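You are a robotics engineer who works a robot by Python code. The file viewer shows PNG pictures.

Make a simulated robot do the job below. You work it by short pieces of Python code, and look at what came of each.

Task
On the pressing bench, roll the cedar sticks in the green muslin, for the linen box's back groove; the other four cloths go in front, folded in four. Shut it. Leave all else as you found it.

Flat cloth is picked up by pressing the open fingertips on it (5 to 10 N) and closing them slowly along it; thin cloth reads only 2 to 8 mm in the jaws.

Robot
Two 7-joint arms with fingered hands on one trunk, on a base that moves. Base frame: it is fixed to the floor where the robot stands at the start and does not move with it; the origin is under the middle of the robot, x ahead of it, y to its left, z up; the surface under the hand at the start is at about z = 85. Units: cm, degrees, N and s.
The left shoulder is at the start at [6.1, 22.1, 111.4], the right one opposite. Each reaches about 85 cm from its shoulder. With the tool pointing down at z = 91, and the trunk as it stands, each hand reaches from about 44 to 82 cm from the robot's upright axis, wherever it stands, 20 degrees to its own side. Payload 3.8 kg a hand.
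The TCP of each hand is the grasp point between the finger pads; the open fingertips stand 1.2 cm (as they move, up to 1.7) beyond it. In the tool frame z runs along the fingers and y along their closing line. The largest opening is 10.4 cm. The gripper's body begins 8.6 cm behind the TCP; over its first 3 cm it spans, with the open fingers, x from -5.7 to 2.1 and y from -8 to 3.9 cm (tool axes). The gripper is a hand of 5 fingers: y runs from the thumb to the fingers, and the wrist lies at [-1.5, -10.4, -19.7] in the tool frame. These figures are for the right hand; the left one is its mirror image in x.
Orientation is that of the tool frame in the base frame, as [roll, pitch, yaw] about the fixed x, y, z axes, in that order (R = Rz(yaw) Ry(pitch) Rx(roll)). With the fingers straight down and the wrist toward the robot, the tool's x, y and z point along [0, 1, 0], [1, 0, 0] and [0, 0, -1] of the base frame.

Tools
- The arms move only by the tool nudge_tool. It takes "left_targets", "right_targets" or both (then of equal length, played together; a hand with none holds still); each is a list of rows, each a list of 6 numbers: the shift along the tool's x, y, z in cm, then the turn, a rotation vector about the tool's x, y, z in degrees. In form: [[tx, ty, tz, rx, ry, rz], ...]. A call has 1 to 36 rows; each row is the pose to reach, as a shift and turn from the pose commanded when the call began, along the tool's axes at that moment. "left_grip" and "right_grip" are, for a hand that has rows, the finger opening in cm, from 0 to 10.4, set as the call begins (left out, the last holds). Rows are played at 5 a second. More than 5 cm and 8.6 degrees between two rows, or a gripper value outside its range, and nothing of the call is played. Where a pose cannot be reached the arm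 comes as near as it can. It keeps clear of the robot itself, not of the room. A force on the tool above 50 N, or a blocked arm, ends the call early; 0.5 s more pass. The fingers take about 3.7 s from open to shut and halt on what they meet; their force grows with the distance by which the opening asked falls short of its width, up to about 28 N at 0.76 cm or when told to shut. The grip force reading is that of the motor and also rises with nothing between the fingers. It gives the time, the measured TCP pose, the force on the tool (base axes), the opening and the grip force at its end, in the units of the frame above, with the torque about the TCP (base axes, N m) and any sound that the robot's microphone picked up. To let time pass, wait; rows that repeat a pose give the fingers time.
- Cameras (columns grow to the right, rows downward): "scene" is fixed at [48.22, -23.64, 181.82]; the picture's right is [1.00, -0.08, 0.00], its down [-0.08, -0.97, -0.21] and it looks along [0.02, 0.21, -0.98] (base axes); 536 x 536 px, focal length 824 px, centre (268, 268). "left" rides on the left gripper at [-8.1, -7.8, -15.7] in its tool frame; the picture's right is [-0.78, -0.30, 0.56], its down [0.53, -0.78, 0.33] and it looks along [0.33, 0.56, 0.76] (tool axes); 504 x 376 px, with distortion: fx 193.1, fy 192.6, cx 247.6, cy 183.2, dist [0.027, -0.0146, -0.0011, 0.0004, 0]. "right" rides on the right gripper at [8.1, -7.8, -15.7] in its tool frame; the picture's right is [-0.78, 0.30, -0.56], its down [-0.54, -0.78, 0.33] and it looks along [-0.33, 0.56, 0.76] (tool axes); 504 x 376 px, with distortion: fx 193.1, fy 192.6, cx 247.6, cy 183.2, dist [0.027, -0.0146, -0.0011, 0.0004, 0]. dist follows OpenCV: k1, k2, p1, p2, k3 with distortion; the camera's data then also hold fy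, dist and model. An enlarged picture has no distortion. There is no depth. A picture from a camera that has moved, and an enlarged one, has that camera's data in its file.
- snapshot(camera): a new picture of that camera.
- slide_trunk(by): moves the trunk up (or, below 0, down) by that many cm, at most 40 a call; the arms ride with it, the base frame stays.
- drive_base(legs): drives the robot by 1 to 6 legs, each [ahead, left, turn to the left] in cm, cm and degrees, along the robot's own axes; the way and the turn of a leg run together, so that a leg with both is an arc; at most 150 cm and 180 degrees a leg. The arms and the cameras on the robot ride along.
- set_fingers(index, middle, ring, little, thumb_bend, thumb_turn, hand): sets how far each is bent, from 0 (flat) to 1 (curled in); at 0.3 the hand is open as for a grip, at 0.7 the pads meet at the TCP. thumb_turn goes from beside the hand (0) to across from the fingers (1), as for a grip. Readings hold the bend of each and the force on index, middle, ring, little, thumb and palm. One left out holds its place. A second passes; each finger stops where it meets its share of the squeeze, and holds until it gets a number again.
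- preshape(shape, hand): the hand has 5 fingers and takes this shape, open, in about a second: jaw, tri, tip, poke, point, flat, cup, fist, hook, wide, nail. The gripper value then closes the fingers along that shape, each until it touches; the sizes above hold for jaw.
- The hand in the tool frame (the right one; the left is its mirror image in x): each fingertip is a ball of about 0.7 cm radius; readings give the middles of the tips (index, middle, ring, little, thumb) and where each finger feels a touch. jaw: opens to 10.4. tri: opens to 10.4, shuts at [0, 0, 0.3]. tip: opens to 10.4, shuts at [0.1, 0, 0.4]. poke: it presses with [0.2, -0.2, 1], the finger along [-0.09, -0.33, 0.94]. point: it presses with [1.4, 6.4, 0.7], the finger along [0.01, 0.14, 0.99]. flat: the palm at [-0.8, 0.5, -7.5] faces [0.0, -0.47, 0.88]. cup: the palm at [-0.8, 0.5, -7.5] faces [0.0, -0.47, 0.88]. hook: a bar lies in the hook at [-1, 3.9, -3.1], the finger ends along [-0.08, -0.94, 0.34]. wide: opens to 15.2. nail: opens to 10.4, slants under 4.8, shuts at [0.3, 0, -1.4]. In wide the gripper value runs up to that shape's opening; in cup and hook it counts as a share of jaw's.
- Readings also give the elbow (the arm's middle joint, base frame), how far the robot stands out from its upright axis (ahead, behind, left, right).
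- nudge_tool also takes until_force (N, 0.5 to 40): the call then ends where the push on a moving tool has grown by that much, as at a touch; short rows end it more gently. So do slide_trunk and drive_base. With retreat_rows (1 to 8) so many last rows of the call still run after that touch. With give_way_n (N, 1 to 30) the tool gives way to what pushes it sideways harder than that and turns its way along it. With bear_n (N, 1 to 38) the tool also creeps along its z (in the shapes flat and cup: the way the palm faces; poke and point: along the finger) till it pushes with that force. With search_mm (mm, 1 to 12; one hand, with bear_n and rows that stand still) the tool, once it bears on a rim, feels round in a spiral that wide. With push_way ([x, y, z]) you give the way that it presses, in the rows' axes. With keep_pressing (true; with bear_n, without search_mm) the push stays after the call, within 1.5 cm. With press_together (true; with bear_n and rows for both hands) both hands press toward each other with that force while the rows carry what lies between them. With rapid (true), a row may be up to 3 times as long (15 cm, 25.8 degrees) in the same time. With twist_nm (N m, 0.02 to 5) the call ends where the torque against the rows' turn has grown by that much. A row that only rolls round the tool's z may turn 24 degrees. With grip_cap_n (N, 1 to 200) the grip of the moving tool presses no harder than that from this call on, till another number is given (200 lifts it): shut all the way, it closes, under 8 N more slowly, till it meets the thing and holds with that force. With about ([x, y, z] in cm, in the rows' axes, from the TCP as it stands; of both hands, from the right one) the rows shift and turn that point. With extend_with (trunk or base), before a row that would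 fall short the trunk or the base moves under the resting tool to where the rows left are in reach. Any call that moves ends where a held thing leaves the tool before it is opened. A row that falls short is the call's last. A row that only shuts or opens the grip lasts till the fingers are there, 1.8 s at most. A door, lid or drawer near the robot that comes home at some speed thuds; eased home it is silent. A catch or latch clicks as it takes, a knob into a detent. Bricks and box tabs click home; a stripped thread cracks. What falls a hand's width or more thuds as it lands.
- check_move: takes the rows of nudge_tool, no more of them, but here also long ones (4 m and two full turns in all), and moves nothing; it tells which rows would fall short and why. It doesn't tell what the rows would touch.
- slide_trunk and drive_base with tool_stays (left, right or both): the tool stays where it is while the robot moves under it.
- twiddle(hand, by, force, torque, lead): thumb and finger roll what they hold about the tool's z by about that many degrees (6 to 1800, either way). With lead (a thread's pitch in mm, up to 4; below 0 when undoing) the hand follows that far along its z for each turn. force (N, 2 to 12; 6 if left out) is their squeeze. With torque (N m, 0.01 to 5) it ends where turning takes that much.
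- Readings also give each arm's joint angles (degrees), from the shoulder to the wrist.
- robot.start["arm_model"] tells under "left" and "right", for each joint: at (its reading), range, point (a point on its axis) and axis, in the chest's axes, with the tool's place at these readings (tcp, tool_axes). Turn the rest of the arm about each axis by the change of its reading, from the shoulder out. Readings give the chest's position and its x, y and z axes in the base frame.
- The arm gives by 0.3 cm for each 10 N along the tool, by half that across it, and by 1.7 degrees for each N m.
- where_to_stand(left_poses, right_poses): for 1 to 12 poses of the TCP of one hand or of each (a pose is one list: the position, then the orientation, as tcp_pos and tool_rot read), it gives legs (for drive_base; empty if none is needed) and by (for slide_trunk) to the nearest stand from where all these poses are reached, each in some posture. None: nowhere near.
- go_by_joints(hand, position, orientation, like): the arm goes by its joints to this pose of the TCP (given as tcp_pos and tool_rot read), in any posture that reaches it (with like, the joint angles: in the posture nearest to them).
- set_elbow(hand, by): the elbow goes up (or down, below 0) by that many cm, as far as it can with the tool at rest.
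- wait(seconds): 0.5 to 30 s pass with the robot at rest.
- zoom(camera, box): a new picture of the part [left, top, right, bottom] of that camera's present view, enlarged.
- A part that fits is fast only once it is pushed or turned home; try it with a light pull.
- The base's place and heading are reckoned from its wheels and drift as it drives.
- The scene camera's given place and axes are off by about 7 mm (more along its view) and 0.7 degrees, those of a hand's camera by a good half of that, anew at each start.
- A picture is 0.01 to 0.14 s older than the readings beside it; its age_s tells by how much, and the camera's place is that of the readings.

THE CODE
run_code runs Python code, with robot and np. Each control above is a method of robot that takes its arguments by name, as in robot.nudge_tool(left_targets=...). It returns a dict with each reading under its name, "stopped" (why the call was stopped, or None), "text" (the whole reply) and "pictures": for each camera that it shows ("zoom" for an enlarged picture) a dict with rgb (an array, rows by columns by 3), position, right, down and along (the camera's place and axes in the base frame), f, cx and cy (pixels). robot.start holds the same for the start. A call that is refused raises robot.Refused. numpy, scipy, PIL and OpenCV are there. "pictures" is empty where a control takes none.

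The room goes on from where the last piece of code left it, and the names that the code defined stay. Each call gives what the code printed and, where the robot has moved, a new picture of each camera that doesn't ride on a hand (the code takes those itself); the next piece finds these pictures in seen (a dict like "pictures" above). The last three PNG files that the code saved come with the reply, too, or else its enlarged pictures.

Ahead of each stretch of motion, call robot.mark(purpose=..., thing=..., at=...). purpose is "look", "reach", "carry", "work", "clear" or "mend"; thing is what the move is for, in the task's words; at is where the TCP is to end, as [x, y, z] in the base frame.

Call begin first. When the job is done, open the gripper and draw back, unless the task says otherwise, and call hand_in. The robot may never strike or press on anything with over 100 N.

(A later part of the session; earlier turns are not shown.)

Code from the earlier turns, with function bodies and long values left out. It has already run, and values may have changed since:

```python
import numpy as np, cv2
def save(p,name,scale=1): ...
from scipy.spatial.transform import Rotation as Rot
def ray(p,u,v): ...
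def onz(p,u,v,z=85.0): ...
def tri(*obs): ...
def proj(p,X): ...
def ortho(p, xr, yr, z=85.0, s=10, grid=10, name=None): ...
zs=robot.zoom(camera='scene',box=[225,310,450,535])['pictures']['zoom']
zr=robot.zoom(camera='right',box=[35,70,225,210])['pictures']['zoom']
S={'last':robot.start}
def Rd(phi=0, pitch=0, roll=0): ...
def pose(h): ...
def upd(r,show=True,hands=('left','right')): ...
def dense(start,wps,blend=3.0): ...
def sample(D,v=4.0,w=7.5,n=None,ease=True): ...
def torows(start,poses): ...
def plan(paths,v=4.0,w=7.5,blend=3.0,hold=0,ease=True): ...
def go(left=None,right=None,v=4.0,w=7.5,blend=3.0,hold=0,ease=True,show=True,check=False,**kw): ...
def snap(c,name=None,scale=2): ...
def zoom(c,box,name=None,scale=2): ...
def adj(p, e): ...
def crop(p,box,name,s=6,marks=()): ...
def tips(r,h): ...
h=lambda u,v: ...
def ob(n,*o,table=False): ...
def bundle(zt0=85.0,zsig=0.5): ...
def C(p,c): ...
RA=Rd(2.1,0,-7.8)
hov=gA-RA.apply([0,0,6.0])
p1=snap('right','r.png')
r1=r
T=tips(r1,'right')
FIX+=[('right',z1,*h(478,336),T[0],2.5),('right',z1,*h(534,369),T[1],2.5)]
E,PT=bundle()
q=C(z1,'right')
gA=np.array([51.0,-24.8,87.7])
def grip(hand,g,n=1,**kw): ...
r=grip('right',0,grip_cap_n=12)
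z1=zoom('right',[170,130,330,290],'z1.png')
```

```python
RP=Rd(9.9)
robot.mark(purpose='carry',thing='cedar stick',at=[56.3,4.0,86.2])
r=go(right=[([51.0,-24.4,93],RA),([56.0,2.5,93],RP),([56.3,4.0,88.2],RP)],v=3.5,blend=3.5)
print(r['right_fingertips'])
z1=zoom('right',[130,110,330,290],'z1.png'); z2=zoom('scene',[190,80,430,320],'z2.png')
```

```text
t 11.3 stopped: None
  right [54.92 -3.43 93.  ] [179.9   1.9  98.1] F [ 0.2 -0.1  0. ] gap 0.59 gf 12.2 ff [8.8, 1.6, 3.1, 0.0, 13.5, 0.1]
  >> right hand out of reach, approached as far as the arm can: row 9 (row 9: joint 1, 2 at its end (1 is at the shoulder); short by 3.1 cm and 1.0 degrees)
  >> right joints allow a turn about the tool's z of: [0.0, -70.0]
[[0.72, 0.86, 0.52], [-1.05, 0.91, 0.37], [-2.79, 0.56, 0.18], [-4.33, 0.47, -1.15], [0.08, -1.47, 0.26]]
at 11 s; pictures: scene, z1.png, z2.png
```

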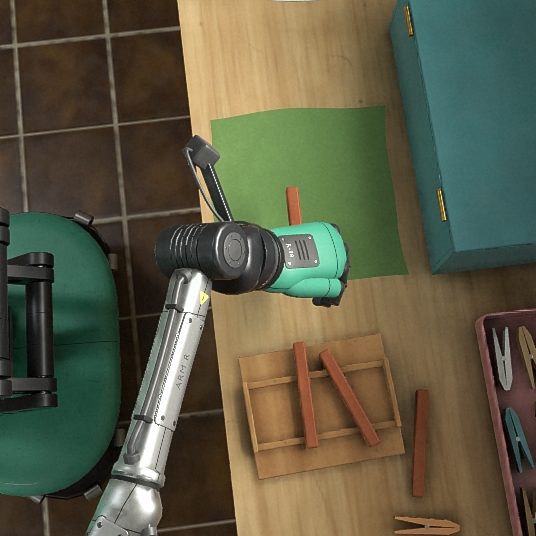

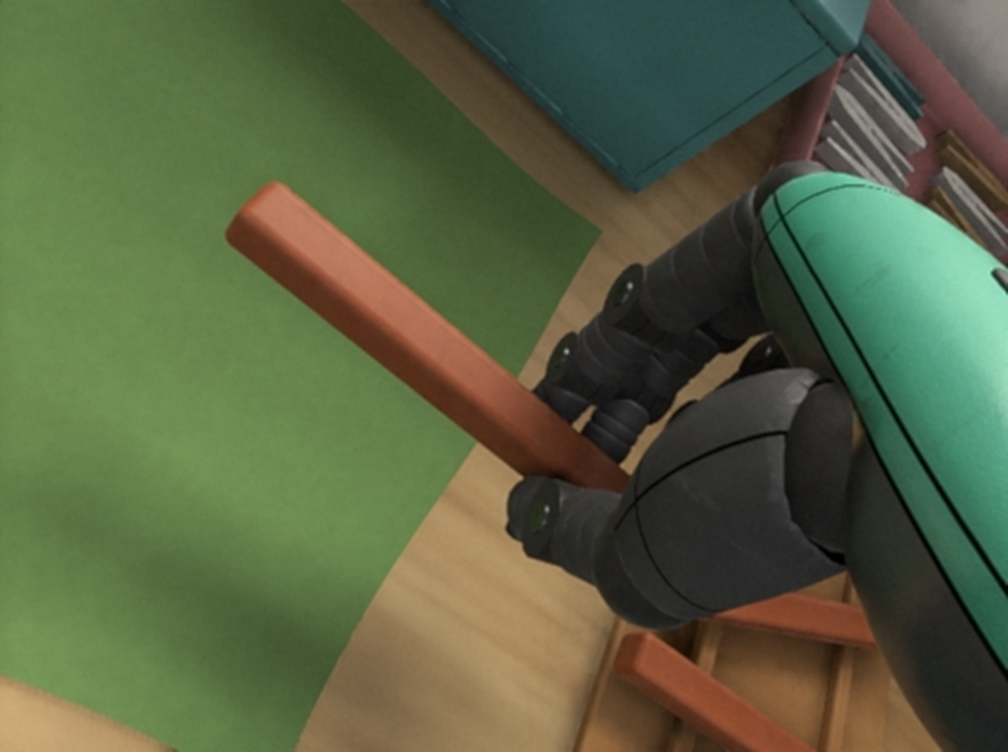

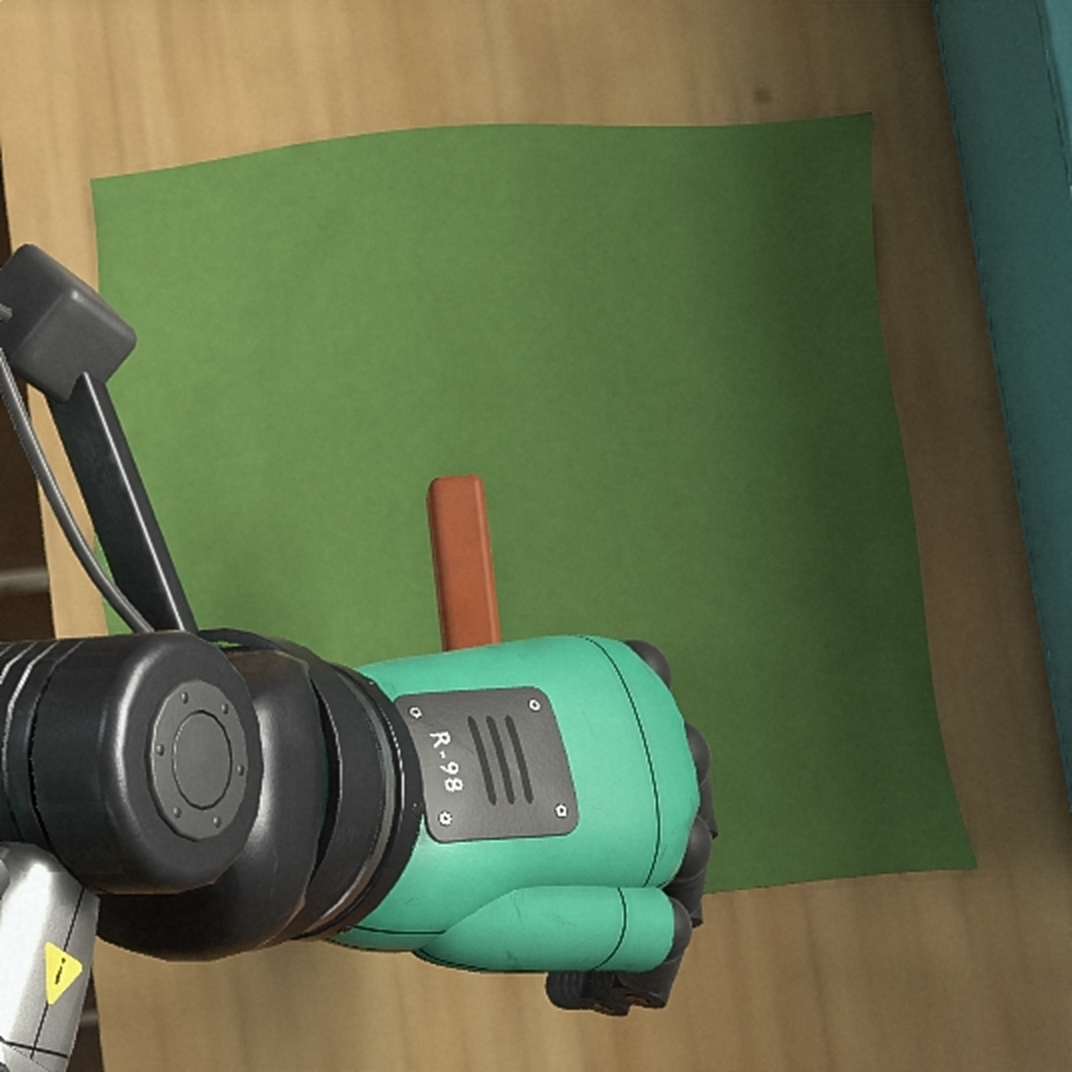

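```python
AM=robot.start['arm_model']
def chest(r=None):
    r=r or S['last']; return np.array(r['chest position'],float),np.array(r['chest axes'],float).T
def rotm(a,t):
    K=np.array([[0,-a[2],a[1]],[a[2],0,-a[0]],[-a[1],a[0],0]]); return np.eye(3)+np.sin(t)*K+(1-np.cos(t))*K@K
def fk(hn,q,ch=None):
    m=AM[hn]; cp,cR=ch or chest(); R=cR.copy(); t=cp.copy(); pts=[]; ax=[]
    for i in range(7):
        a=np.array(m['axis'][i]); a=a/np.linalg.norm(a); p=np.array(m['point'][i]); Ri=rotm(a,np.radians(q[i]-m['at'][i]))
        pts.append(R@p+t); ax.append(R@a); t=t+R@(p-Ri@p); R=R@Ri
    return R@np.array(m['tcp'])+t,R@np.array(m['tool_axes']).T,np.array(pts),np.array(ax)
def ik(hn,p,Rq,q0,ch=None,it=80):
    q=np.array(q0,float); rg=np.array(AM[hn]['range']); Rt=Rq.as_matrix()
    for k in range(it):
        P,R,pts,ax=fk(hn,q,ch); e=np.r_[np.asarray(p)-P,Rot.from_matrix(Rt@R.T).as_rotvec()*20]
        if np.linalg.norm(e)<0.03: break
        J=np.vstack([np.cross(ax,P-pts).T,ax.T*20]); act=np.ones(7,bool)
        for _ in range(3):
            Ja=J*act; dq=np.degrees(Ja.T@np.linalg.solve(Ja@Ja.T+0.5*np.eye(6),e))
            bad=((q<=rg[:,0]+1e-6)&(dq<0))|((q>=rg[:,1]-1e-6)&(dq>0))
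            if not bad.any(): break
            act&=~bad
        dq*=min(1,20/max(1e-9,abs(dq).max())); q=np.clip(q+dq,rg[:,0],rg[:,1])
    return q,np.linalg.norm(e)
def postures(hn,p,Rq,n=60,ch=None,seed=0):
    rs=np.random.RandomState(seed); rg=np.array(AM[hn]['range']); out=[]
    for _ in range(n):
        q,e=ik(hn,p,Rq,rg[:,0]+rs.rand(7)*(rg[:,1]-rg[:,0]),ch)
        if e<0.1 and all(abs(q-o[0]).max()>15 for o in out):
            out.append((q,fk(hn,q,ch)[2][3],np.minimum(q-rg[:,0],rg[:,1]-q).min()))
    return sorted(out,key=lambda o:-o[1][2])
r=S['last']; print(r['right_joint angles'],r['right_elbow'],r['chest position'],r['chest axes'],r['trunk travel left (down, up)'])
print(fk('right',r['right_joint angles'])[0],fk('right',r['right_joint angles'])[2])
for o in postures('right',*pose('right')): print(o[0].round(0),o[1],round(o[2]))
print()
for o in postures('right',[56.3,4,86.2],RP): print(o[0].round(0),o[1],round(o[2]))
go(right=[([56.0,2.5,92],RP),([56.3,4.0,86.2],RP)],check=True)
```

```text
[-66.2, 146.9, 77.5, 106.6, 63.3, -69.3, 72.1] [31.61, -35.69, 116.79] [2.2, 0.0, 112.04] [[0.9839, -0.0001, -0.1788], [0.0001, 1.0, 0.0], [0.1788, 0.0, 0.9839]] [-19.5, 26.1]
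[54.89 -3.36 93.02] [[  6.11 -15.2  111.35]
 [  6.11 -22.1  111.35]
 [ 13.25 -26.89 113.06]
 [ 31.57 -35.63 116.82]
 [ 37.65 -26.63 115.85]
 [ 44.62  -5.67 112.76]
 [ 47.93  -5.34 108.38]]
[ 152.    7. -147.  107.  -88.   31.  -97.] [ 26.09 -24.17 132.75] 0
[ 152.    8. -146.  107.   91.  -31.   83.] [ 26.16 -24.35 132.66] 1
[ 137.   24. -128.  107. -103.   50. -100.] [ 29.51 -31.68 126.25] 19
[ 134.   25. -125.  107.   75.  -53.   79.] [ 29.88 -32.47 125.09] 22
[ -65.  147.   76.  107. -116.   68. -108.] [ 31.49 -35.6  117.26] 0
[-65. 147.  76. 107.  64. -68.  72.] [ 31.5  -35.6  117.24] 0
[ 108.   34.  -96.  107. -120.   73. -110.] [ 31.76 -35.99 114.58] 37
[  90.   33.  -76.  107. -130.   85. -118.] [ 31.85 -35.57 107.2 ] 30
[ 81.  30. -66. 107.  44. -90.  57.] [ 31.55 -34.54 103.63] 25
[  68.   23.  -52.  107. -147.   97. -133.] [ 30.48 -31.55  98.  ] 17
[  64.   20.  -47.  107.   28. -100.   43.] [ 29.92 -30.08  96.16] 15
[  55.   11.  -37.  107. -163.  104. -147.] [ 28.26 -25.85  92.47] 1
[  47.   -2.  -26.  107.    1. -106.   19.] [ 25.77 -19.73  89.69] 9
[  40.  -22.  -14.  107.  -20. -103.   -0.] [ 21.89 -10.53  89.47] 1

[ 140.   -6. -147.   94.  -93.   27.  -87.] [ 29.74 -17.2  128.06] 0
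[ 125.   10. -127.   94. -109.   47.  -93.] [ 33.37 -25.08 121.81] 20
[ 125.   11. -127.   95.   71.  -47.   87.] [ 33.4  -25.15 121.71] 20
[  91.   21.  -88.   95. -133.   74. -111.] [ 34.05 -29.85 106.78] 31
[ 88.  21. -85.  94.  45. -75.  67.] [ 33.86 -29.78 105.67] 40
[ 60.  10. -52.  94.  20. -90.  45.] [ 29.51 -24.92  93.85] 25
[  59.    9.  -51.   94. -161.   90. -137.] [ 29.17 -24.45  93.34] 3
[ 45.  -6. -34.  94.  -1. -93.  26.] [ 24.69 -17.57  89.08] 17
[  36.  -23.  -20.   95.  161.   90. -171.] [20.22 -9.82 88.73] 0
[ 37. -22. -21.  94. -18. -90.   9.] [ 20.43 -10.19  88.67] 1
5 rows: right hand would fall short: row 1, 2, 3, 4, 5 (row 1: joint 1, 2 at its end (1 is at the shoulder); short by 1.4 cm and 0.0 degrees; another posture of the arm reaches the last pose; with extend_with the robot looks for a place from which the rows are in reach)
right fingertips at the last pose, as now bent (base frame): [[57.0, 4.8, 85.7], [57.3, 3.2, 85.9], [57.3, 1.3, 86.1], [57.5, -0.2, 87.4], [54.8, 3.8, 85.9]]
at 11 s; pictures: scene
```

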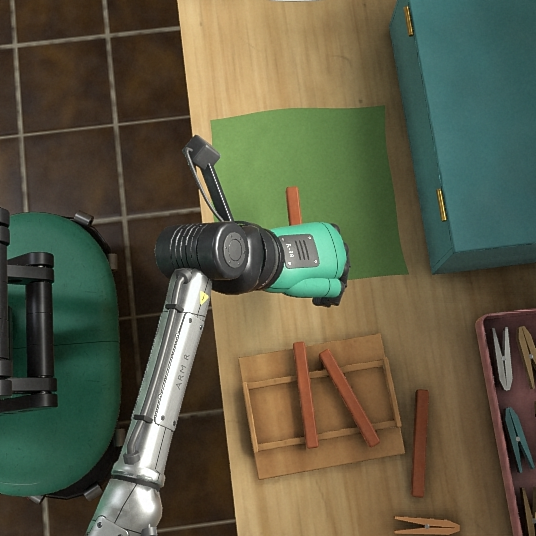

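```python
def jpath(hn,q0,q1,ch=None,n=9):
    for t in np.linspace(0,1,n):
        q=np.array(q0)*(1-t)+np.array(q1)*t; P,R,pts,_=fk(hn,q,ch); print(round(t,2),P,'z-axis',R[:,2],'elbow',pts[3])
q0=S['last']['right_joint angles']
q1,e=ik('right',[56.3,4,93],RP,[105,28,-95,98,55,-68,70]); print(q1,e); jpath('right',q0,q1)
cp,cR=chest(); ch=(cp+[0,11,0],cR)
qa,e=ik('right',[56.3,4,95],RP,q0,ch); print(qa,e)
for like in ([90,50,-70,100,60,-68,60],[60,60,-50,100,60,-68,60]):
    qb,e=ik('right',[66,-27,95],Rd(-10),like,ch); print(qb,e); jpath('right',qa,qb,ch)
for p,R_ in (([56,7,87],Rd(0)),([64,0,86],Rd(0)),([64,-1,86],Rd(20)),([47,-1,86],Rd(20))):
    print(p,ik('right',p,R_,q0,ch))
```

```text
[105.67  21.23 -93.84  95.32  60.35 -72.72  70.02] 0.0016918079770249046
0.0 [54.89 -3.36 93.02] z-axis [ 0.01 -0.03 -1.  ] elbow [ 31.57 -35.63 116.82]
0.12 [ 60.49 -25.51  98.73] z-axis [ 0.09 -0.21 -0.97] elbow [ 24.32 -42.46 122.09]
0.25 [ 57.28 -43.91 101.63] z-axis [ 0.08 -0.2  -0.98] elbow [ 15.91 -47.74 121.75]
0.38 [ 51.99 -52.83  97.25] z-axis [ 0.07 -0.03 -1.  ] elbow [ 10.09 -50.76 116.26]
0.5 [ 51.28 -50.01  89.25] z-axis [ 0.07  0.23 -0.97] elbow [  9.56 -51.1  108.44]
0.62 [ 55.25 -37.36  84.54] z-axis [ 0.02  0.44 -0.9 ] elbow [ 14.55 -48.71 102.27]
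0.75 [ 58.76 -20.13  85.89] z-axis [-0.09  0.48 -0.87] elbow [ 22.73 -43.92 100.91]
0.88 [58.29 -4.71 90.01] z-axis [-0.14  0.33 -0.93] elbow [ 30.41 -37.4  105.27]
1.0 [56.3  4.  93. ] z-axis [ 0. -0. -1.] elbow [ 34.29 -29.93 113.81]
[-65.07 140.    78.74 106.34  67.56 -65.73  63.46] 0.004203394502335841
[ 91.49  58.07 -71.62  78.38  64.76 -67.39  31.15] 0.005902038700316501
0.0 [56.3  4.  95. ] z-axis [ 0.  0. -1.] elbow [ 29.7  -27.65 116.92]
0.12 [ 61.2  -13.62 100.47] z-axis [ 0.1  -0.19 -0.98] elbow [ 24.01 -31.91 121.74]
0.25 [ 59.98 -30.26 105.41] z-axis [ 0.1  -0.27 -0.96] elbow [ 17.4  -35.55 123.01]
0.38 [ 55.28 -42.73 105.97] z-axis [ 0.08 -0.24 -0.97] elbow [ 11.79 -38.29 120.83]
0.5 [ 51.47 -49.01 101.79] z-axis [ 0.05 -0.12 -0.99] elbow [  8.81 -39.91 116.27]
0.62 [ 51.51 -48.75  95.73] z-axis [ 0.04  0.03 -1.  ] elbow [  9.27 -40.28 111.16]
0.75 [ 55.37 -43.25  91.48] z-axis [ 0.01  0.13 -0.99] elbow [ 12.89 -39.4  107.49]
0.88 [ 60.93 -35.02  91.19] z-axis [-0.01  0.12 -0.99] elbow [ 18.38 -37.37 106.76]
1.0 [ 65.99 -27.    95.  ] z-axis [-0. -0. -1.] elbow [ 23.86 -34.4  109.55]
[ 77.97  53.88 -50.67  78.38  55.67 -74.12  27.08] 0.005298094499911835
0.0 [56.3  4.  95. ] z-axis [ 0.  0. -1.] elbow [ 29.7  -27.65 116.92]
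0.12 [ 61.38 -13.38 100.88] z-axis [ 0.11 -0.19 -0.98] elbow [ 24.13 -32.06 121.23]
0.25 [ 60.38 -29.81 106.11] z-axis [ 0.12 -0.28 -0.95] elbow [ 17.75 -35.75 122.23]
0.38 [ 55.79 -42.48 107.13] z-axis [ 0.09 -0.27 -0.96] elbow [ 12.29 -38.47 119.98]
0.5 [ 51.71 -49.46 103.43] z-axis [ 0.06 -0.17 -0.98] elbow [  9.25 -40.   115.39]
0.62 [ 51.16 -50.16  97.43] z-axis [ 0.03 -0.04 -1.  ] elbow [  9.47 -40.23 110.08]
0.75 [ 54.64 -45.34  92.66] z-axis [ 0.01  0.06 -1.  ] elbow [ 12.85 -39.13 105.83]
0.88 [ 60.39 -36.84  91.66] z-axis [-0.01  0.09 -1.  ] elbow [ 18.38 -36.78 104.17]
1.0 [ 66. -27.  95.] z-axis [ 0. -0. -1.] elbow [ 24.45 -33.35 105.85]
[56, 7, 87] (array([-66.  , 147.  ,  67.22, 106.59,  57.55, -61.76,  85.85]), np.float64(1.2481374451038703))
[64, 0, 86] (array([-66.  , 147.  ,  62.33,  89.81,  64.88, -50.81,  70.91]), np.float64(0.561334979578994))
[64, -1, 86] (array([-66.  , 143.82,  61.45,  86.78,  78.49, -39.12,  40.34]), np.float64(0.00022252570704196523))
[47, -1, 86] (array([-66.  , 121.91,  64.88, 128.36,  53.18, -54.03,  64.35]), np.float64(0.002966622636612898))
at 11 s; pictures: none, as the robot has not moved
```

```python
P,Q=pose('right')
X,_=tri((C(z2,'scene'),*h(456,481)),(C(z1,'right'),*h(255,203))); print(X,_,Q.inv().apply(X-P))
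a=onz(C(z2,'scene'),*h(456,481),X[2]); b=onz(C(z2,'scene'),*h(471,645),X[2]+0.1); print(a,b,np.degrees(np.arctan2(-(a-b)[0],(a-b)[1])))
robot.mark(purpose='carry',thing='cedar stick',at=[56.3,4.0,86.2])
r=upd(robot.drive_base(legs=[[0,11.5,0]],tool_stays='right'))
print(r['robot x, y, heading'],r['right_joint angles'])
```

```text
[54.43  5.39 93.56] [0.1, 0.1] [ 8.78  0.76 -0.85]
[54.39  5.3  93.56] [54.39  1.   93.66] -0.04659798095429465
t 14.1 stopped: None
  left [ 47.99  47.88 120.  ] [169.8   0.2 150.2] F [ 0.  -0.1  0.1] gap 10.36 gf 0.1 ff [0.1, 0.0, 0.0, 0.0, 0.0, 0.1]
  right [54.91 -3.13 92.95] [179.9   2.1  98.2] F [ 0.3 -0.1  0.1] gap 0.53 gf 12.2 ff [8.4, 1.7, 3.2, 0.0, 13.1, 0.0]
[0.53, 11.71, -0.3] [-64.2, 126.8, 74.5, 114.1, 64.4, -63.7, 60.1]
at 14 s; pictures: scene
```

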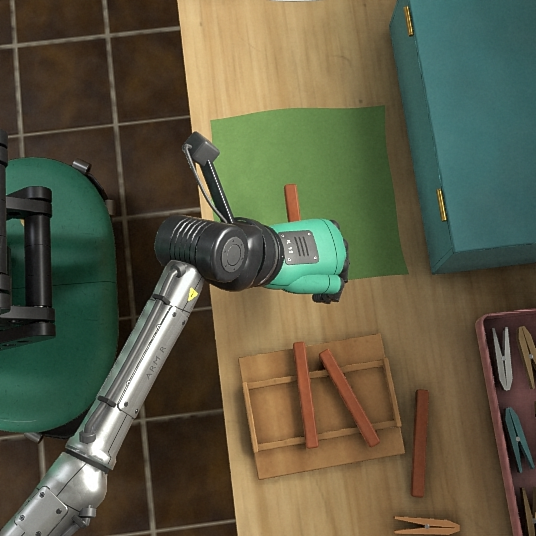

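```python
RP=Rd(9.0,0,-2.5)
r=go(right=[([56.3,4.0,90.5],RP),([56.3,4.0,87.2],RP)],v=2.5,blend=2.5)
r=go(right=[([56.3,4.0,85.6],RP)],v=0.3,ease=False,until_force=2.0)
print(r['right_fingertips'])
z1=zoom('right',[130,110,330,290],'z1.png'); z2=zoom('scene',[190,80,430,320],'z2.png')
```

```text
t 15.7 stopped: None
  right [56.37  3.94 87.22] [-180.     2.4   98.8] F [0.5 0.  0.1] gap 0.53 gf 12.5 ff [8.3, 2.2, 2.7, 0.0, 13.0, 0.0]
  >> right joints allow a turn about the tool's z of: [10.0, -80.0]
t 16.9 stopped: stopped in row 4 (right hand): the force on the tool changed by as much as was asked; the commanded pose now lies on the row's line, as far along as the tool got
  right [56.36  3.95 86.82] [179.9   2.4  98.8] F [ 0.  -0.1  1. ] gap 0.5 gf 12.4 ff [8.7, 2.5, 1.6, 0.0, 12.7, 0.0]
  >> right joints allow a turn about the tool's z of: [10.0, -80.0]
  >> stopped in row 4 (right hand): the force on the tool changed by as much as was asked; the commanded pose now lies on the row's line, as far along as the tool got
[[0.72, 0.86, 0.52], [-1.03, 0.87, 0.42], [-2.71, 0.74, 0.06], [-4.31, 0.39, -1.17], [0.1, -1.53, 0.3]]
at 17 s; pictures: scene, z1.png, z2.png
```

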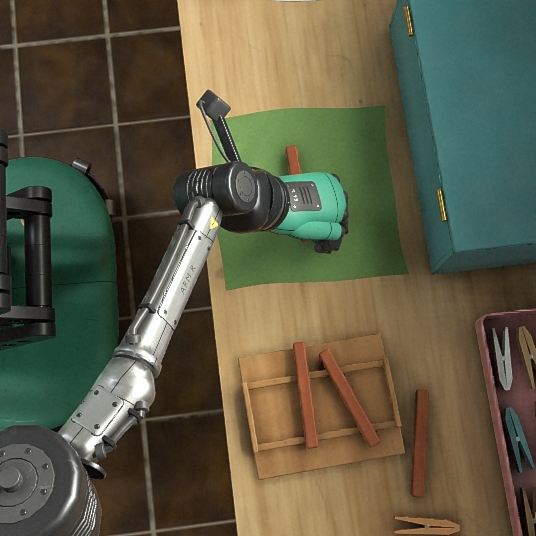

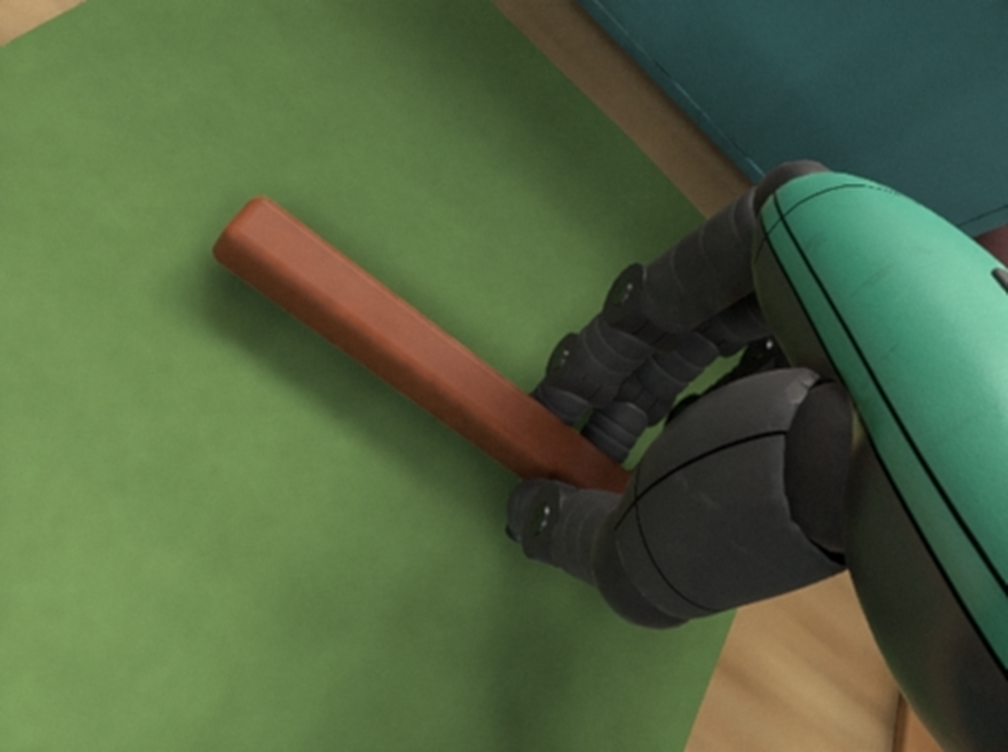

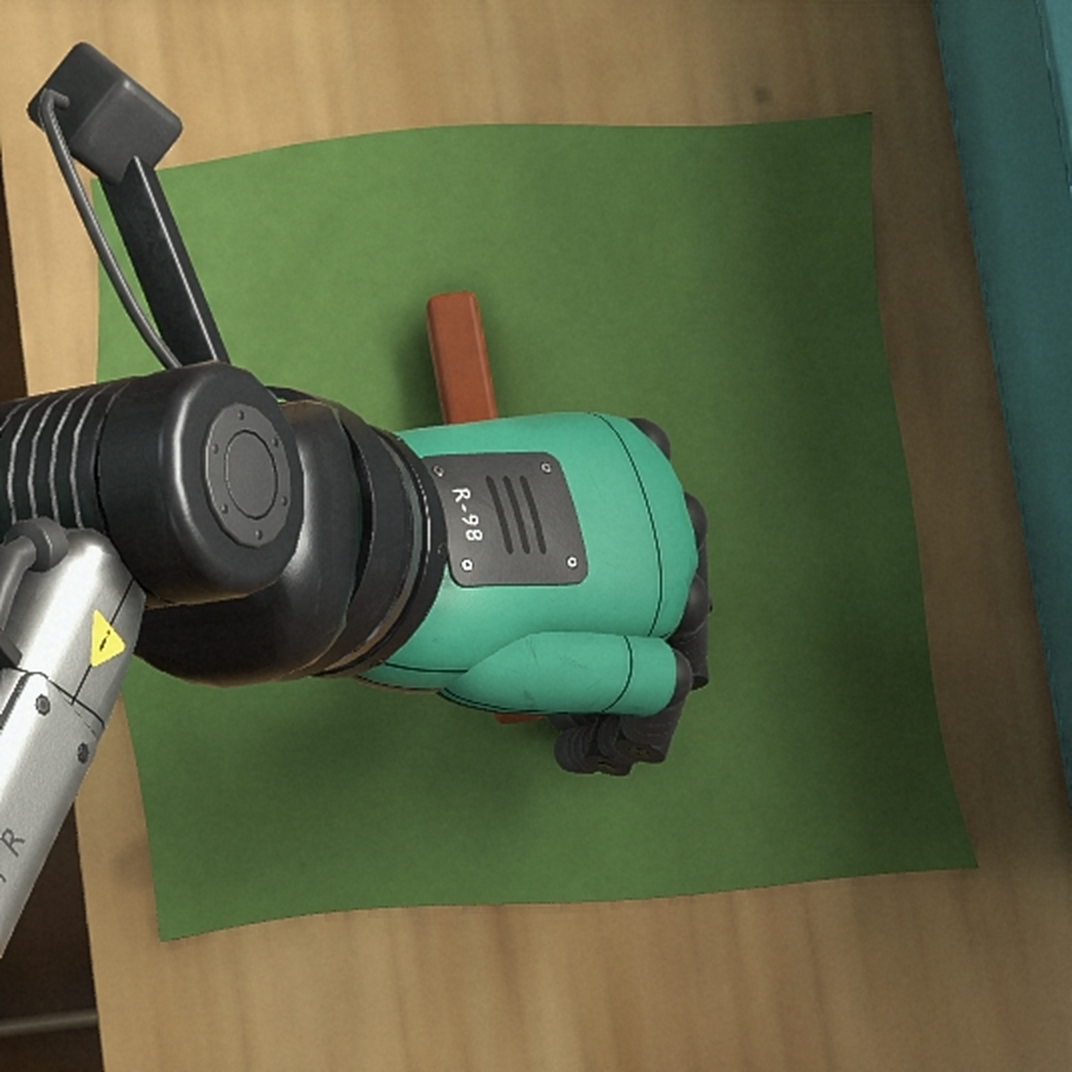

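```python
robot.mark(purpose='clear',thing='cedar stick',at=[56.3,4,91])
r=grip('right',2.4)
robot.mark(purpose='reach',thing='second cedar stick',at=[66.6,-26.5,86.2])
r=go(right=[([56.3,4.0,92],RP),([50,-24,99],Rd(-5))],v=4,blend=4)
print(r['right_joint angles'],r['right_elbow'])
z2=zoom('scene',[190,80,430,320],'z2.png')
q0=r['right_joint angles']
for like in ([90,50,-70,100,60,-68,60],[60,60,-50,100,60,-68,60]):
    qb,e=ik('right',[66.5,-26.5,95],Rd(-5),like); print(qb,e); jpath('right',q0,qb)
```

```text
t 17.9 stopped: None
  right [56.28  3.97 86.8 ] [-180.     2.4   98.8] F [ 0.2 -0.1  0.1] gap 2.6 gf 0.1 ff [0.0, 0.1, 0.0, 0.0, 0.0, 0.0]
  >> right joints allow a turn about the tool's z of: [10.0, -80.0]
t 20.3 stopped: None
  right [ 50.11 -24.06  99.02] [179.7  -0.1  85.4] F [0.2 0.  0. ] gap 2.63 gf 0.0 ff [0.0, 0.1, 0.0, 0.0, 0.0, 0.0]
  >> right joints allow a turn about the tool's z of: [150.0, -190.0]
[-31.7, 93.9, 53.4, 118.3, 75.3, -68.6, 39.2] [10.4, -39.4, 113.4]
[ 91.44  57.69 -71.13  75.78  68.35 -65.5   23.62] 0.022804938897791564
0.0 [ 50.11 -24.09  99.03] z-axis [ 0.01  0.   -1.  ] elbow [ 10.41 -39.37 113.39]
0.12 [ 50.62 -29.34  98.29] z-axis [ 0.02  0.05 -1.  ] elbow [  8.94 -39.61 111.63]
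0.25 [ 51.2  -32.77  96.59] z-axis [ 0.03  0.11 -0.99] elbow [  8.58 -39.58 109.33]
0.38 [ 52.39 -34.14  94.34] z-axis [ 0.03  0.17 -0.98] elbow [  9.45 -39.24 106.99]
0.5 [ 54.42 -33.61  92.22] z-axis [ 0.02  0.22 -0.98] elbow [ 11.49 -38.59 105.15]
0.62 [ 57.17 -31.71  90.86] z-axis [-0.    0.24 -0.97] elbow [ 14.43 -37.65 104.25]
0.75 [ 60.29 -29.27  90.7 ] z-axis [-0.02  0.21 -0.98] elbow [ 17.85 -36.47 104.61]
0.88 [ 63.48 -27.23  92.  ] z-axis [-0.02  0.13 -0.99] elbow [ 21.25 -35.08 106.39]
1.0 [ 66.48 -26.49  95.  ] z-axis [-0. -0. -1.] elbow [ 24.09 -33.57 109.52]
[ 78.28  53.48 -50.15  75.75  58.89 -72.35  19.96] 0.012871239972879426
0.0 [ 50.11 -24.09  99.03] z-axis [ 0.01  0.   -1.  ] elbow [ 10.41 -39.37 113.39]
0.12 [ 50.63 -30.04  98.83] z-axis [ 0.03  0.03 -1.  ] elbow [  8.8  -39.63 111.44]
0.25 [ 51.02 -34.23  97.51] z-axis [ 0.04  0.07 -1.  ] elbow [  8.27 -39.57 108.94]
0.38 [ 51.93 -36.38  95.42] z-axis [ 0.04  0.12 -0.99] elbow [  8.98 -39.18 106.33]
0.5 [ 53.74 -36.49  93.24] z-axis [ 0.04  0.16 -0.99] elbow [ 10.89 -38.44 104.09]
0.62 [ 56.42 -34.9   91.66] z-axis [ 0.02  0.19 -0.98] elbow [ 13.8  -37.37 102.66]
0.75 [ 59.69 -32.2   91.23] z-axis [ 0.    0.17 -0.99] elbow [ 17.38 -36.   102.38]
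0.88 [ 63.16 -29.14  92.29] z-axis [-0.01  0.11 -0.99] elbow [ 21.17 -34.36 103.45]
1.0 [ 66.49 -26.5   95.  ] z-axis [-0. -0. -1.] elbow [ 24.7 -32.5 105.9]
at 20 s; pictures: scene, z2.png
```

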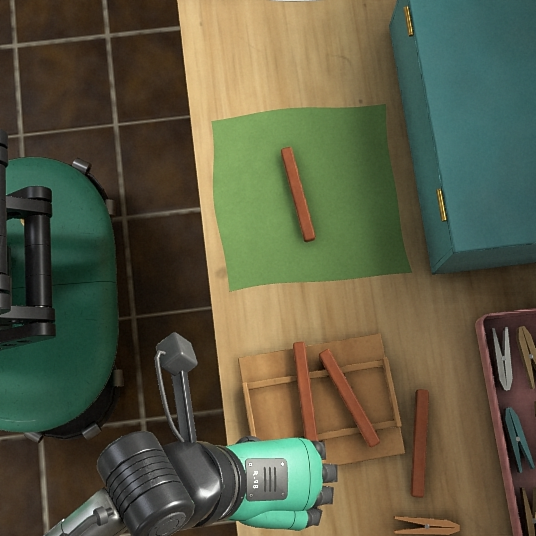

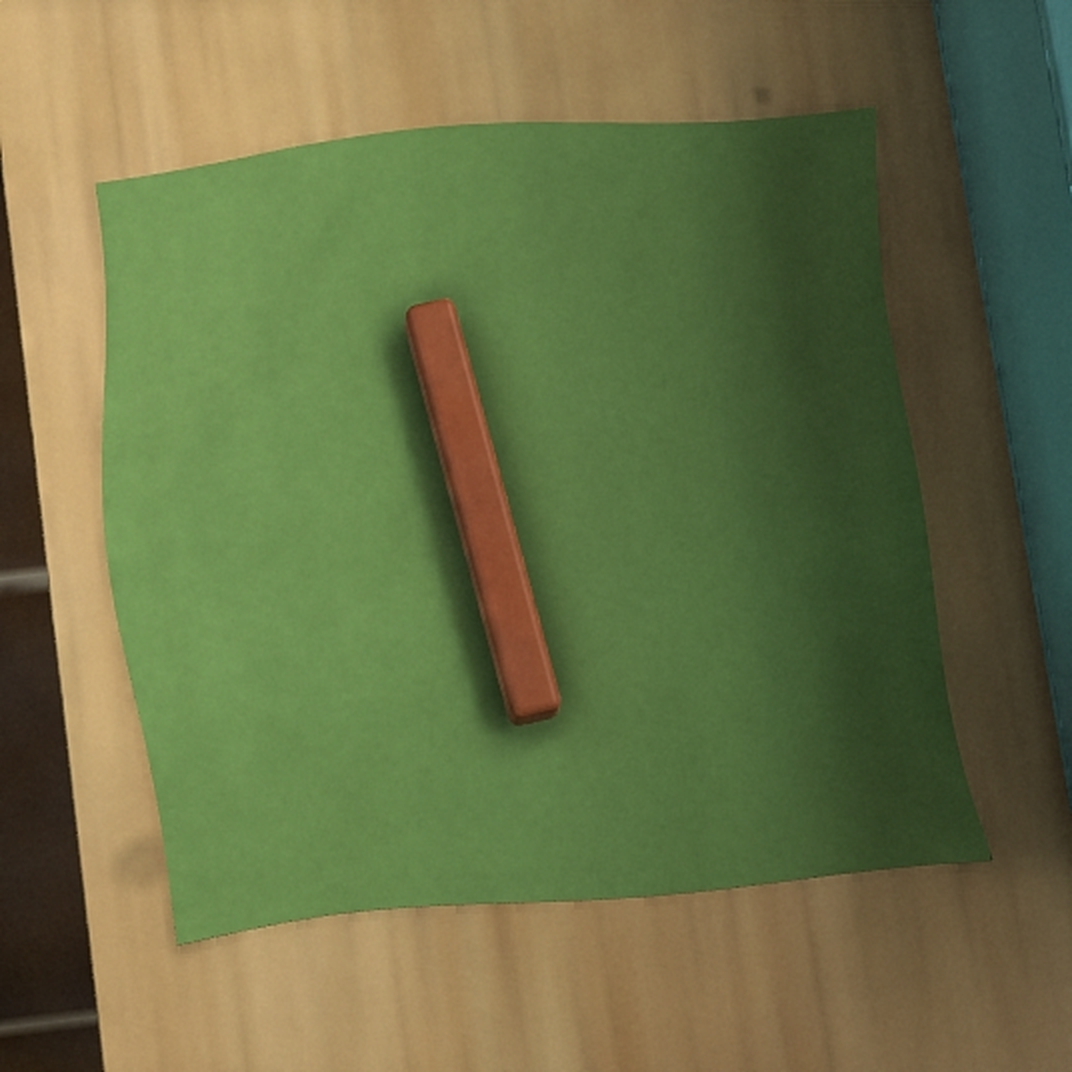

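```python
def rpy(R): return [float(a) for a in R.as_euler('xyz',degrees=True)]
RD=Rd(-9.7)
qb,e=ik('right',[66.4,-26.3,94.5],RD,[95,55,-75,80,68,-65,25]); print(qb,e)
r=upd(robot.go_by_joints(hand='right',position=[66.4,-26.3,94.5],orientation=rpy(RD),like=[float(a) for a in qb]),True,('right',))
print(r['right_joint angles'],r['right_elbow'])
p1=snap('right'); z1=zoom('right',[130,110,330,290],'z1.png')
```

```text
[ 93.69  57.92 -75.52  77.31  66.28 -65.45  31.12] 0.003559170926387126
t 24.6 stopped: None
  right [ 66.41 -26.34  94.41] [-179.8    0.2   80.3] F [0.2 0.1 0. ] gap 2.63 gf 0.0 ff [0.0, 0.0, 0.0, 0.1, 0.0, 0.0]
[90.6, 57.3, -71.2, 77.0, 64.5, -66.9, 30.2] [24.18, -33.4, 109.4]
at 25 s; pictures: scene, z1.png
```

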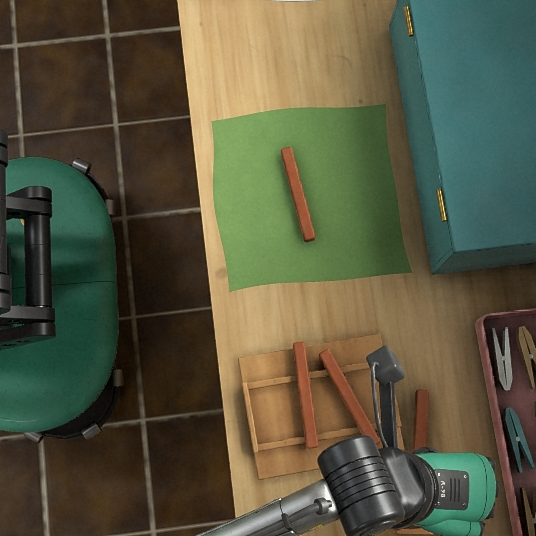

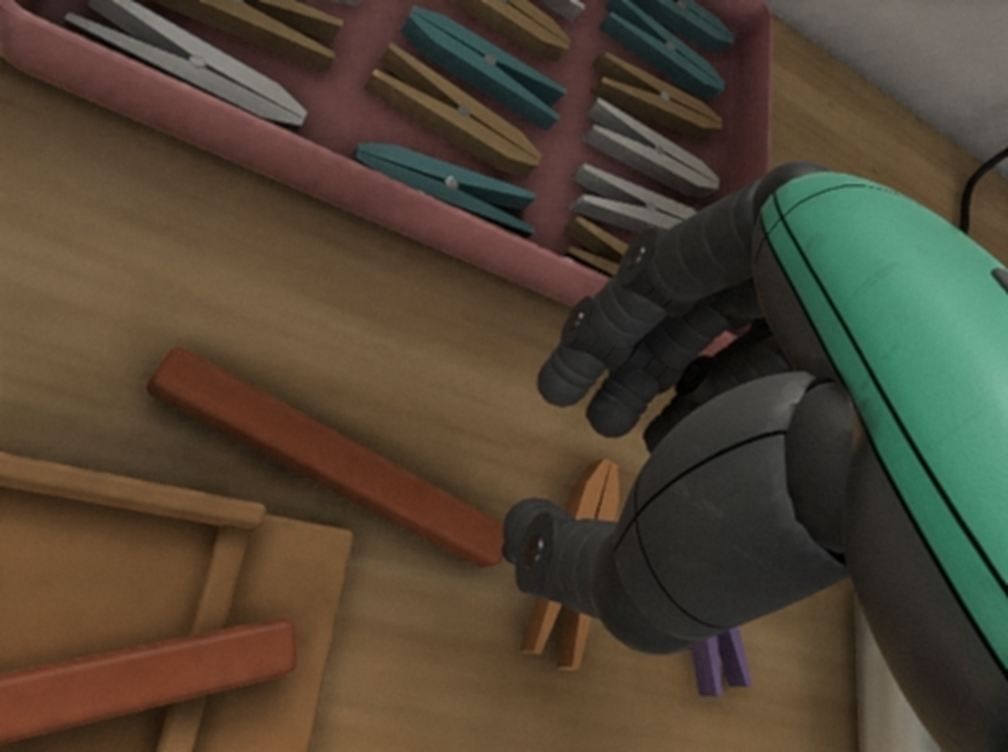

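```python
q=C(z1,'right')
print('D+',onz(q,*h(167,366),86.05),'D-',onz(q,*h(500,538),86.05),'rk3',onz(q,*h(352,532),85.3),'C-',onz(q,*h(288,640),87.33),'bar',onz(q,*h(262,512),87.3))
print(tri((q,*h(167,366)),(C(zs,'scene'),*h(942,383))),tri((q,*h(352,532)),(C(zs,'scene'),*h(857,680))))
```

```text
D+ [ 67.79 -17.85  86.05] D- [ 66.07 -29.26  86.05] rk3 [ 65.05 -24.61  85.3 ] C- [ 61.59 -23.2   87.33] bar [ 64.49 -21.47  87.3 ]
(array([ 67.65, -17.79,  86.62]), [0.06, 0.06]) (array([ 65.  , -24.51,  85.64]), [0.02, 0.02])
at 25 s; pictures: none, as the robot has not moved
```

```python
robot.mark(purpose='reach',thing='second cedar stick',at=[66.45,-26.3,86.4])
r=go(right=[([66.45,-26.3,87.4],RD)],v=2.5)
r=go(right=[([66.45,-26.3,85.6],RD)],v=0.3,ease=False,until_force=1.5)
print(r['right_fingertips'])
P,Q=pose('right')
r=upd(robot.nudge_tool(right_targets=[[0,0,-0.15,0,0,0]],right_grip=0,grip_cap_n=6),True,('right',))
print(r['right_fingertips'])
z1=zoom('right',[130,110,330,290],'z1.png')
```

```text
t 26.1 stopped: None
  right [ 66.45 -26.27  87.4 ] [179.8   0.1  80.3] F [0.3 0.  0. ] gap 2.63 gf 0.0 ff [0.1, 0.1, 0.1, 0.0, 0.0, 0.0]
  >> right joints allow a turn about the tool's z of: [90.0, -70.0]
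t 27.7 stopped: stopped in row 6 (right hand): the force on the tool changed by as much as was asked; the commanded pose now lies on the row's line, as far along as the tool got
  right [ 66.55 -26.27  86.53] [179.8  -0.4  80.3] F [0.4 0.1 0.1] gap 2.3 gf 8.3 ff [0.9, 0.2, 0.0, 0.0, 1.2, 0.0]
  >> right joints allow a turn about the tool's z of: [90.0, -60.0]
  >> stopped in row 6 (right hand): the force on the tool changed by as much as was asked; the commanded pose now lies on the row's line, as far along as the tool got
[[0.62, 1.44, 0.28], [-1.0, 1.67, 0.29], [-2.76, 1.93, 0.01], [-4.21, 2.12, -1.2], [0.04, -1.17, 0.07]]
t 28.4 stopped: None
  right [ 66.5  -26.27  86.72] [179.8  -0.4  80.3] F [ 0.3  0.  -0.1] gap 1.96 gf 5.9 ff [1.3, 0.3, 0.2, 0.1, 2.0, 0.0]
  >> right joints allow a turn about the tool's z of: [90.0, -60.0]
[[0.64, 1.39, 0.29], [-1.17, 1.5, 0.3], [-2.89, 1.4, 0.15], [-4.27, 1.34, -1.2], [0.04, -1.17, 0.07]]
at 28 s; pictures: scene, z1.png
```

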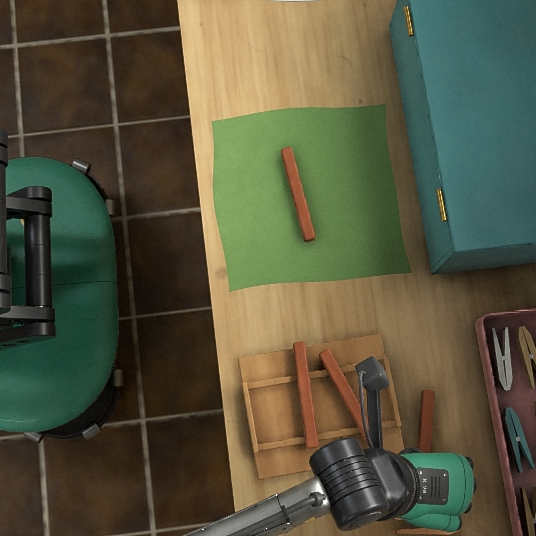

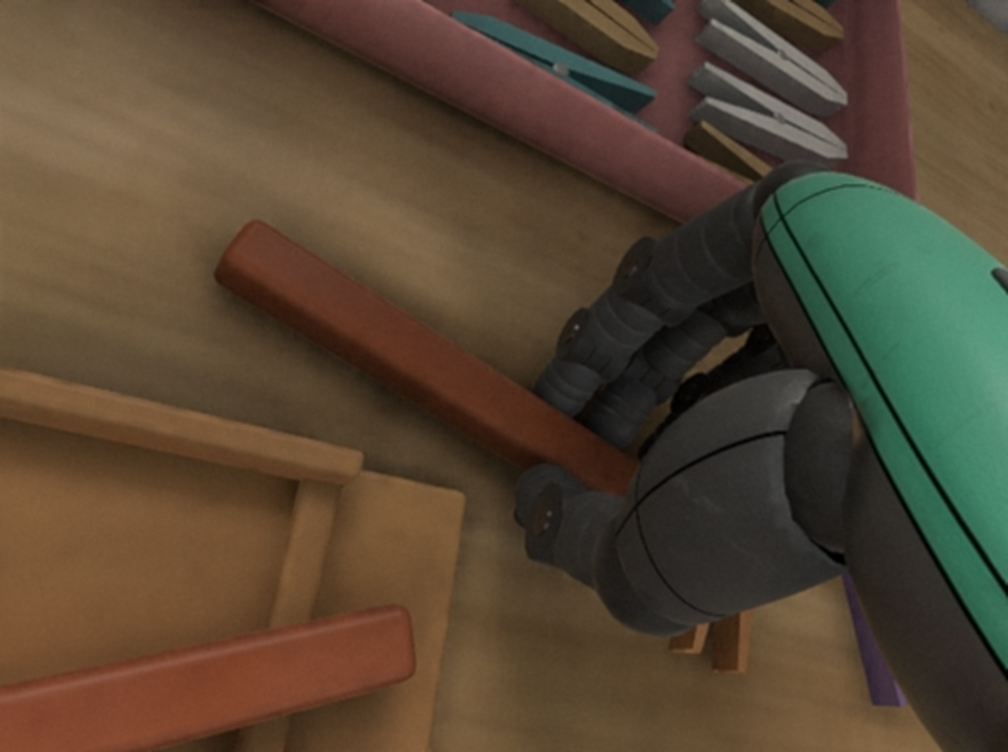

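```python
zm=zoom('scene',[190,80,430,320]); cs=C(zm,'scene')
a=onz(cs,*h(430,303),86.4); b=onz(cs,*h(536,708),86.4); print('A',a,b,(a+b)/2,np.degrees(np.arctan2(-(a-b)[0],(a-b)[1])))
print([onz(cs,*h(*uv),85.2) for uv in [(96,183),(176,945),(875,108),(991,859)]])
robot.mark(purpose='carry',thing='second cedar stick',at=[54.6,4.0,87.2])
r=go(right=[([66.5,-26.27,89.2],RD)],v=0.9,right_grip=0,grip_cap_n=8)
print(r['right_fingertips'])
z1=zoom('right',[130,110,330,290],'z1.png')
```

```text
A [54.64 12.78 86.4 ] [56.49  1.16 86.4 ] [55.56  6.97 86.4 ] 9.049966847041645
[array([45.73, 17.46, 85.2 ]), array([46.45, -4.29, 85.2 ]), array([67.69, 18.11, 85.2 ]), array([68.39, -3.62, 85.2 ])]
t 29.6 stopped: None
  right [ 66.5  -26.27  89.28] [-179.7    0.1   80.3] F [ 0.3 -0.1 -0.2] gap 1.57 gf 8.0 ff [3.1, 1.3, 0.6, 0.1, 4.8, 0.0]
  >> right joints allow a turn about the tool's z of: [90.0, -70.0]
[[0.51, 1.4, 0.35], [-1.07, 1.46, 0.22], [-2.88, 1.3, 0.02], [-4.32, 1.14, -1.22], [0.15, -1.13, 0.22]]
at 30 s; pictures: scene, z1.png
```

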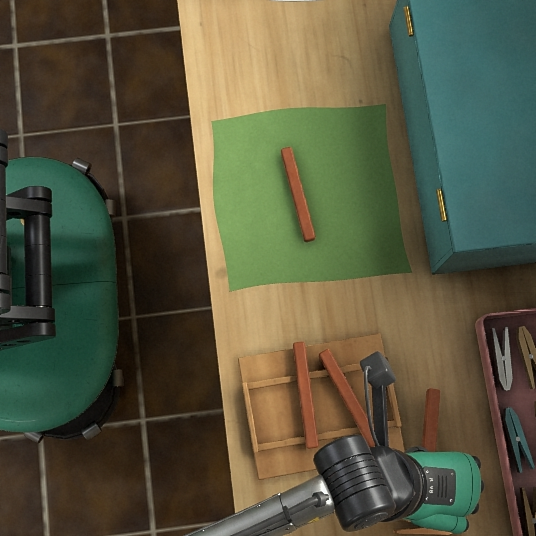

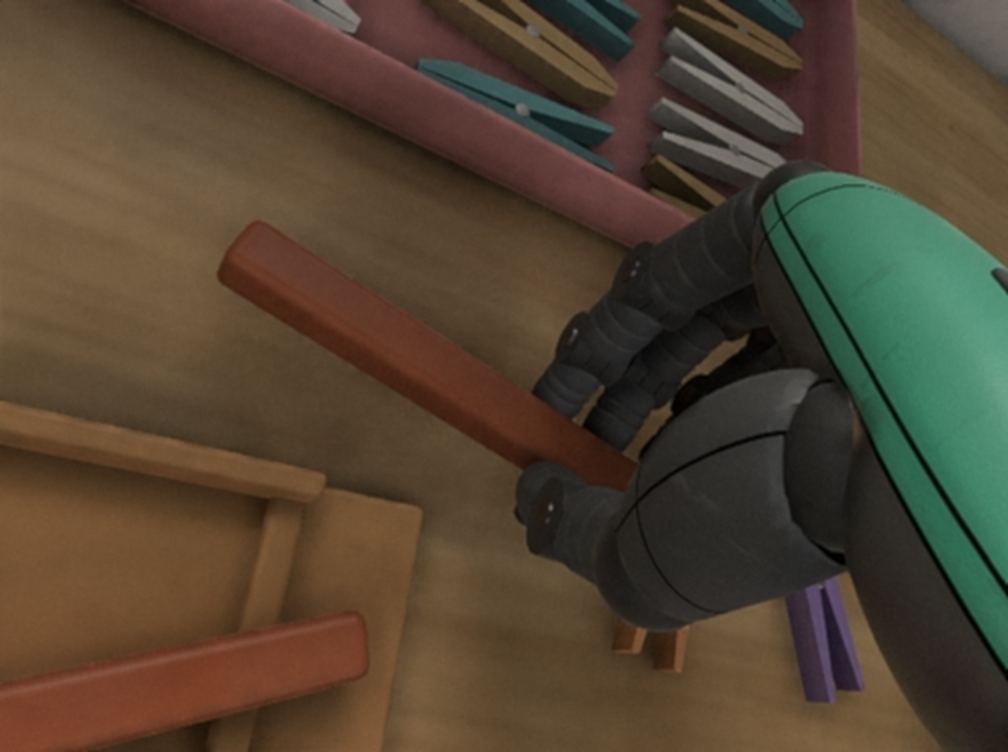

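```python
RP=Rd(2,20)
r=go(right=[([66.0,-25.5,93],RD),([53.5,2.5,93],RP),([52.6,4.1,89.0],RP)],v=3.5,blend=3.5)
print(r['right_fingertips'],r['right_joint angles'])
z1=zoom('right',[130,110,330,290],'z1.png'); z2=zoom('scene',[190,80,430,320],'z2.png')
```

```text
t 32.7 stopped: None
  right [52.55  4.16 88.91] [160.1   0.2  91.8] F [0.  0.1 0. ] gap 1.43 gf 8.5 ff [4.1, 1.6, 0.5, 0.0, 6.2, 0.0]
  >> right joints allow a turn about the tool's z of: [90.0, -240.0]
[[0.51, 1.4, 0.35], [-1.23, 1.25, 0.39], [-2.66, 1.28, -0.06], [-4.38, 0.99, -1.25], [0.15, -1.13, 0.22]] [76.5, 46.2, -80.4, 126.6, 16.5, -80.8, 79.7]
at 33 s; pictures: scene, z1.png, z2.png
```

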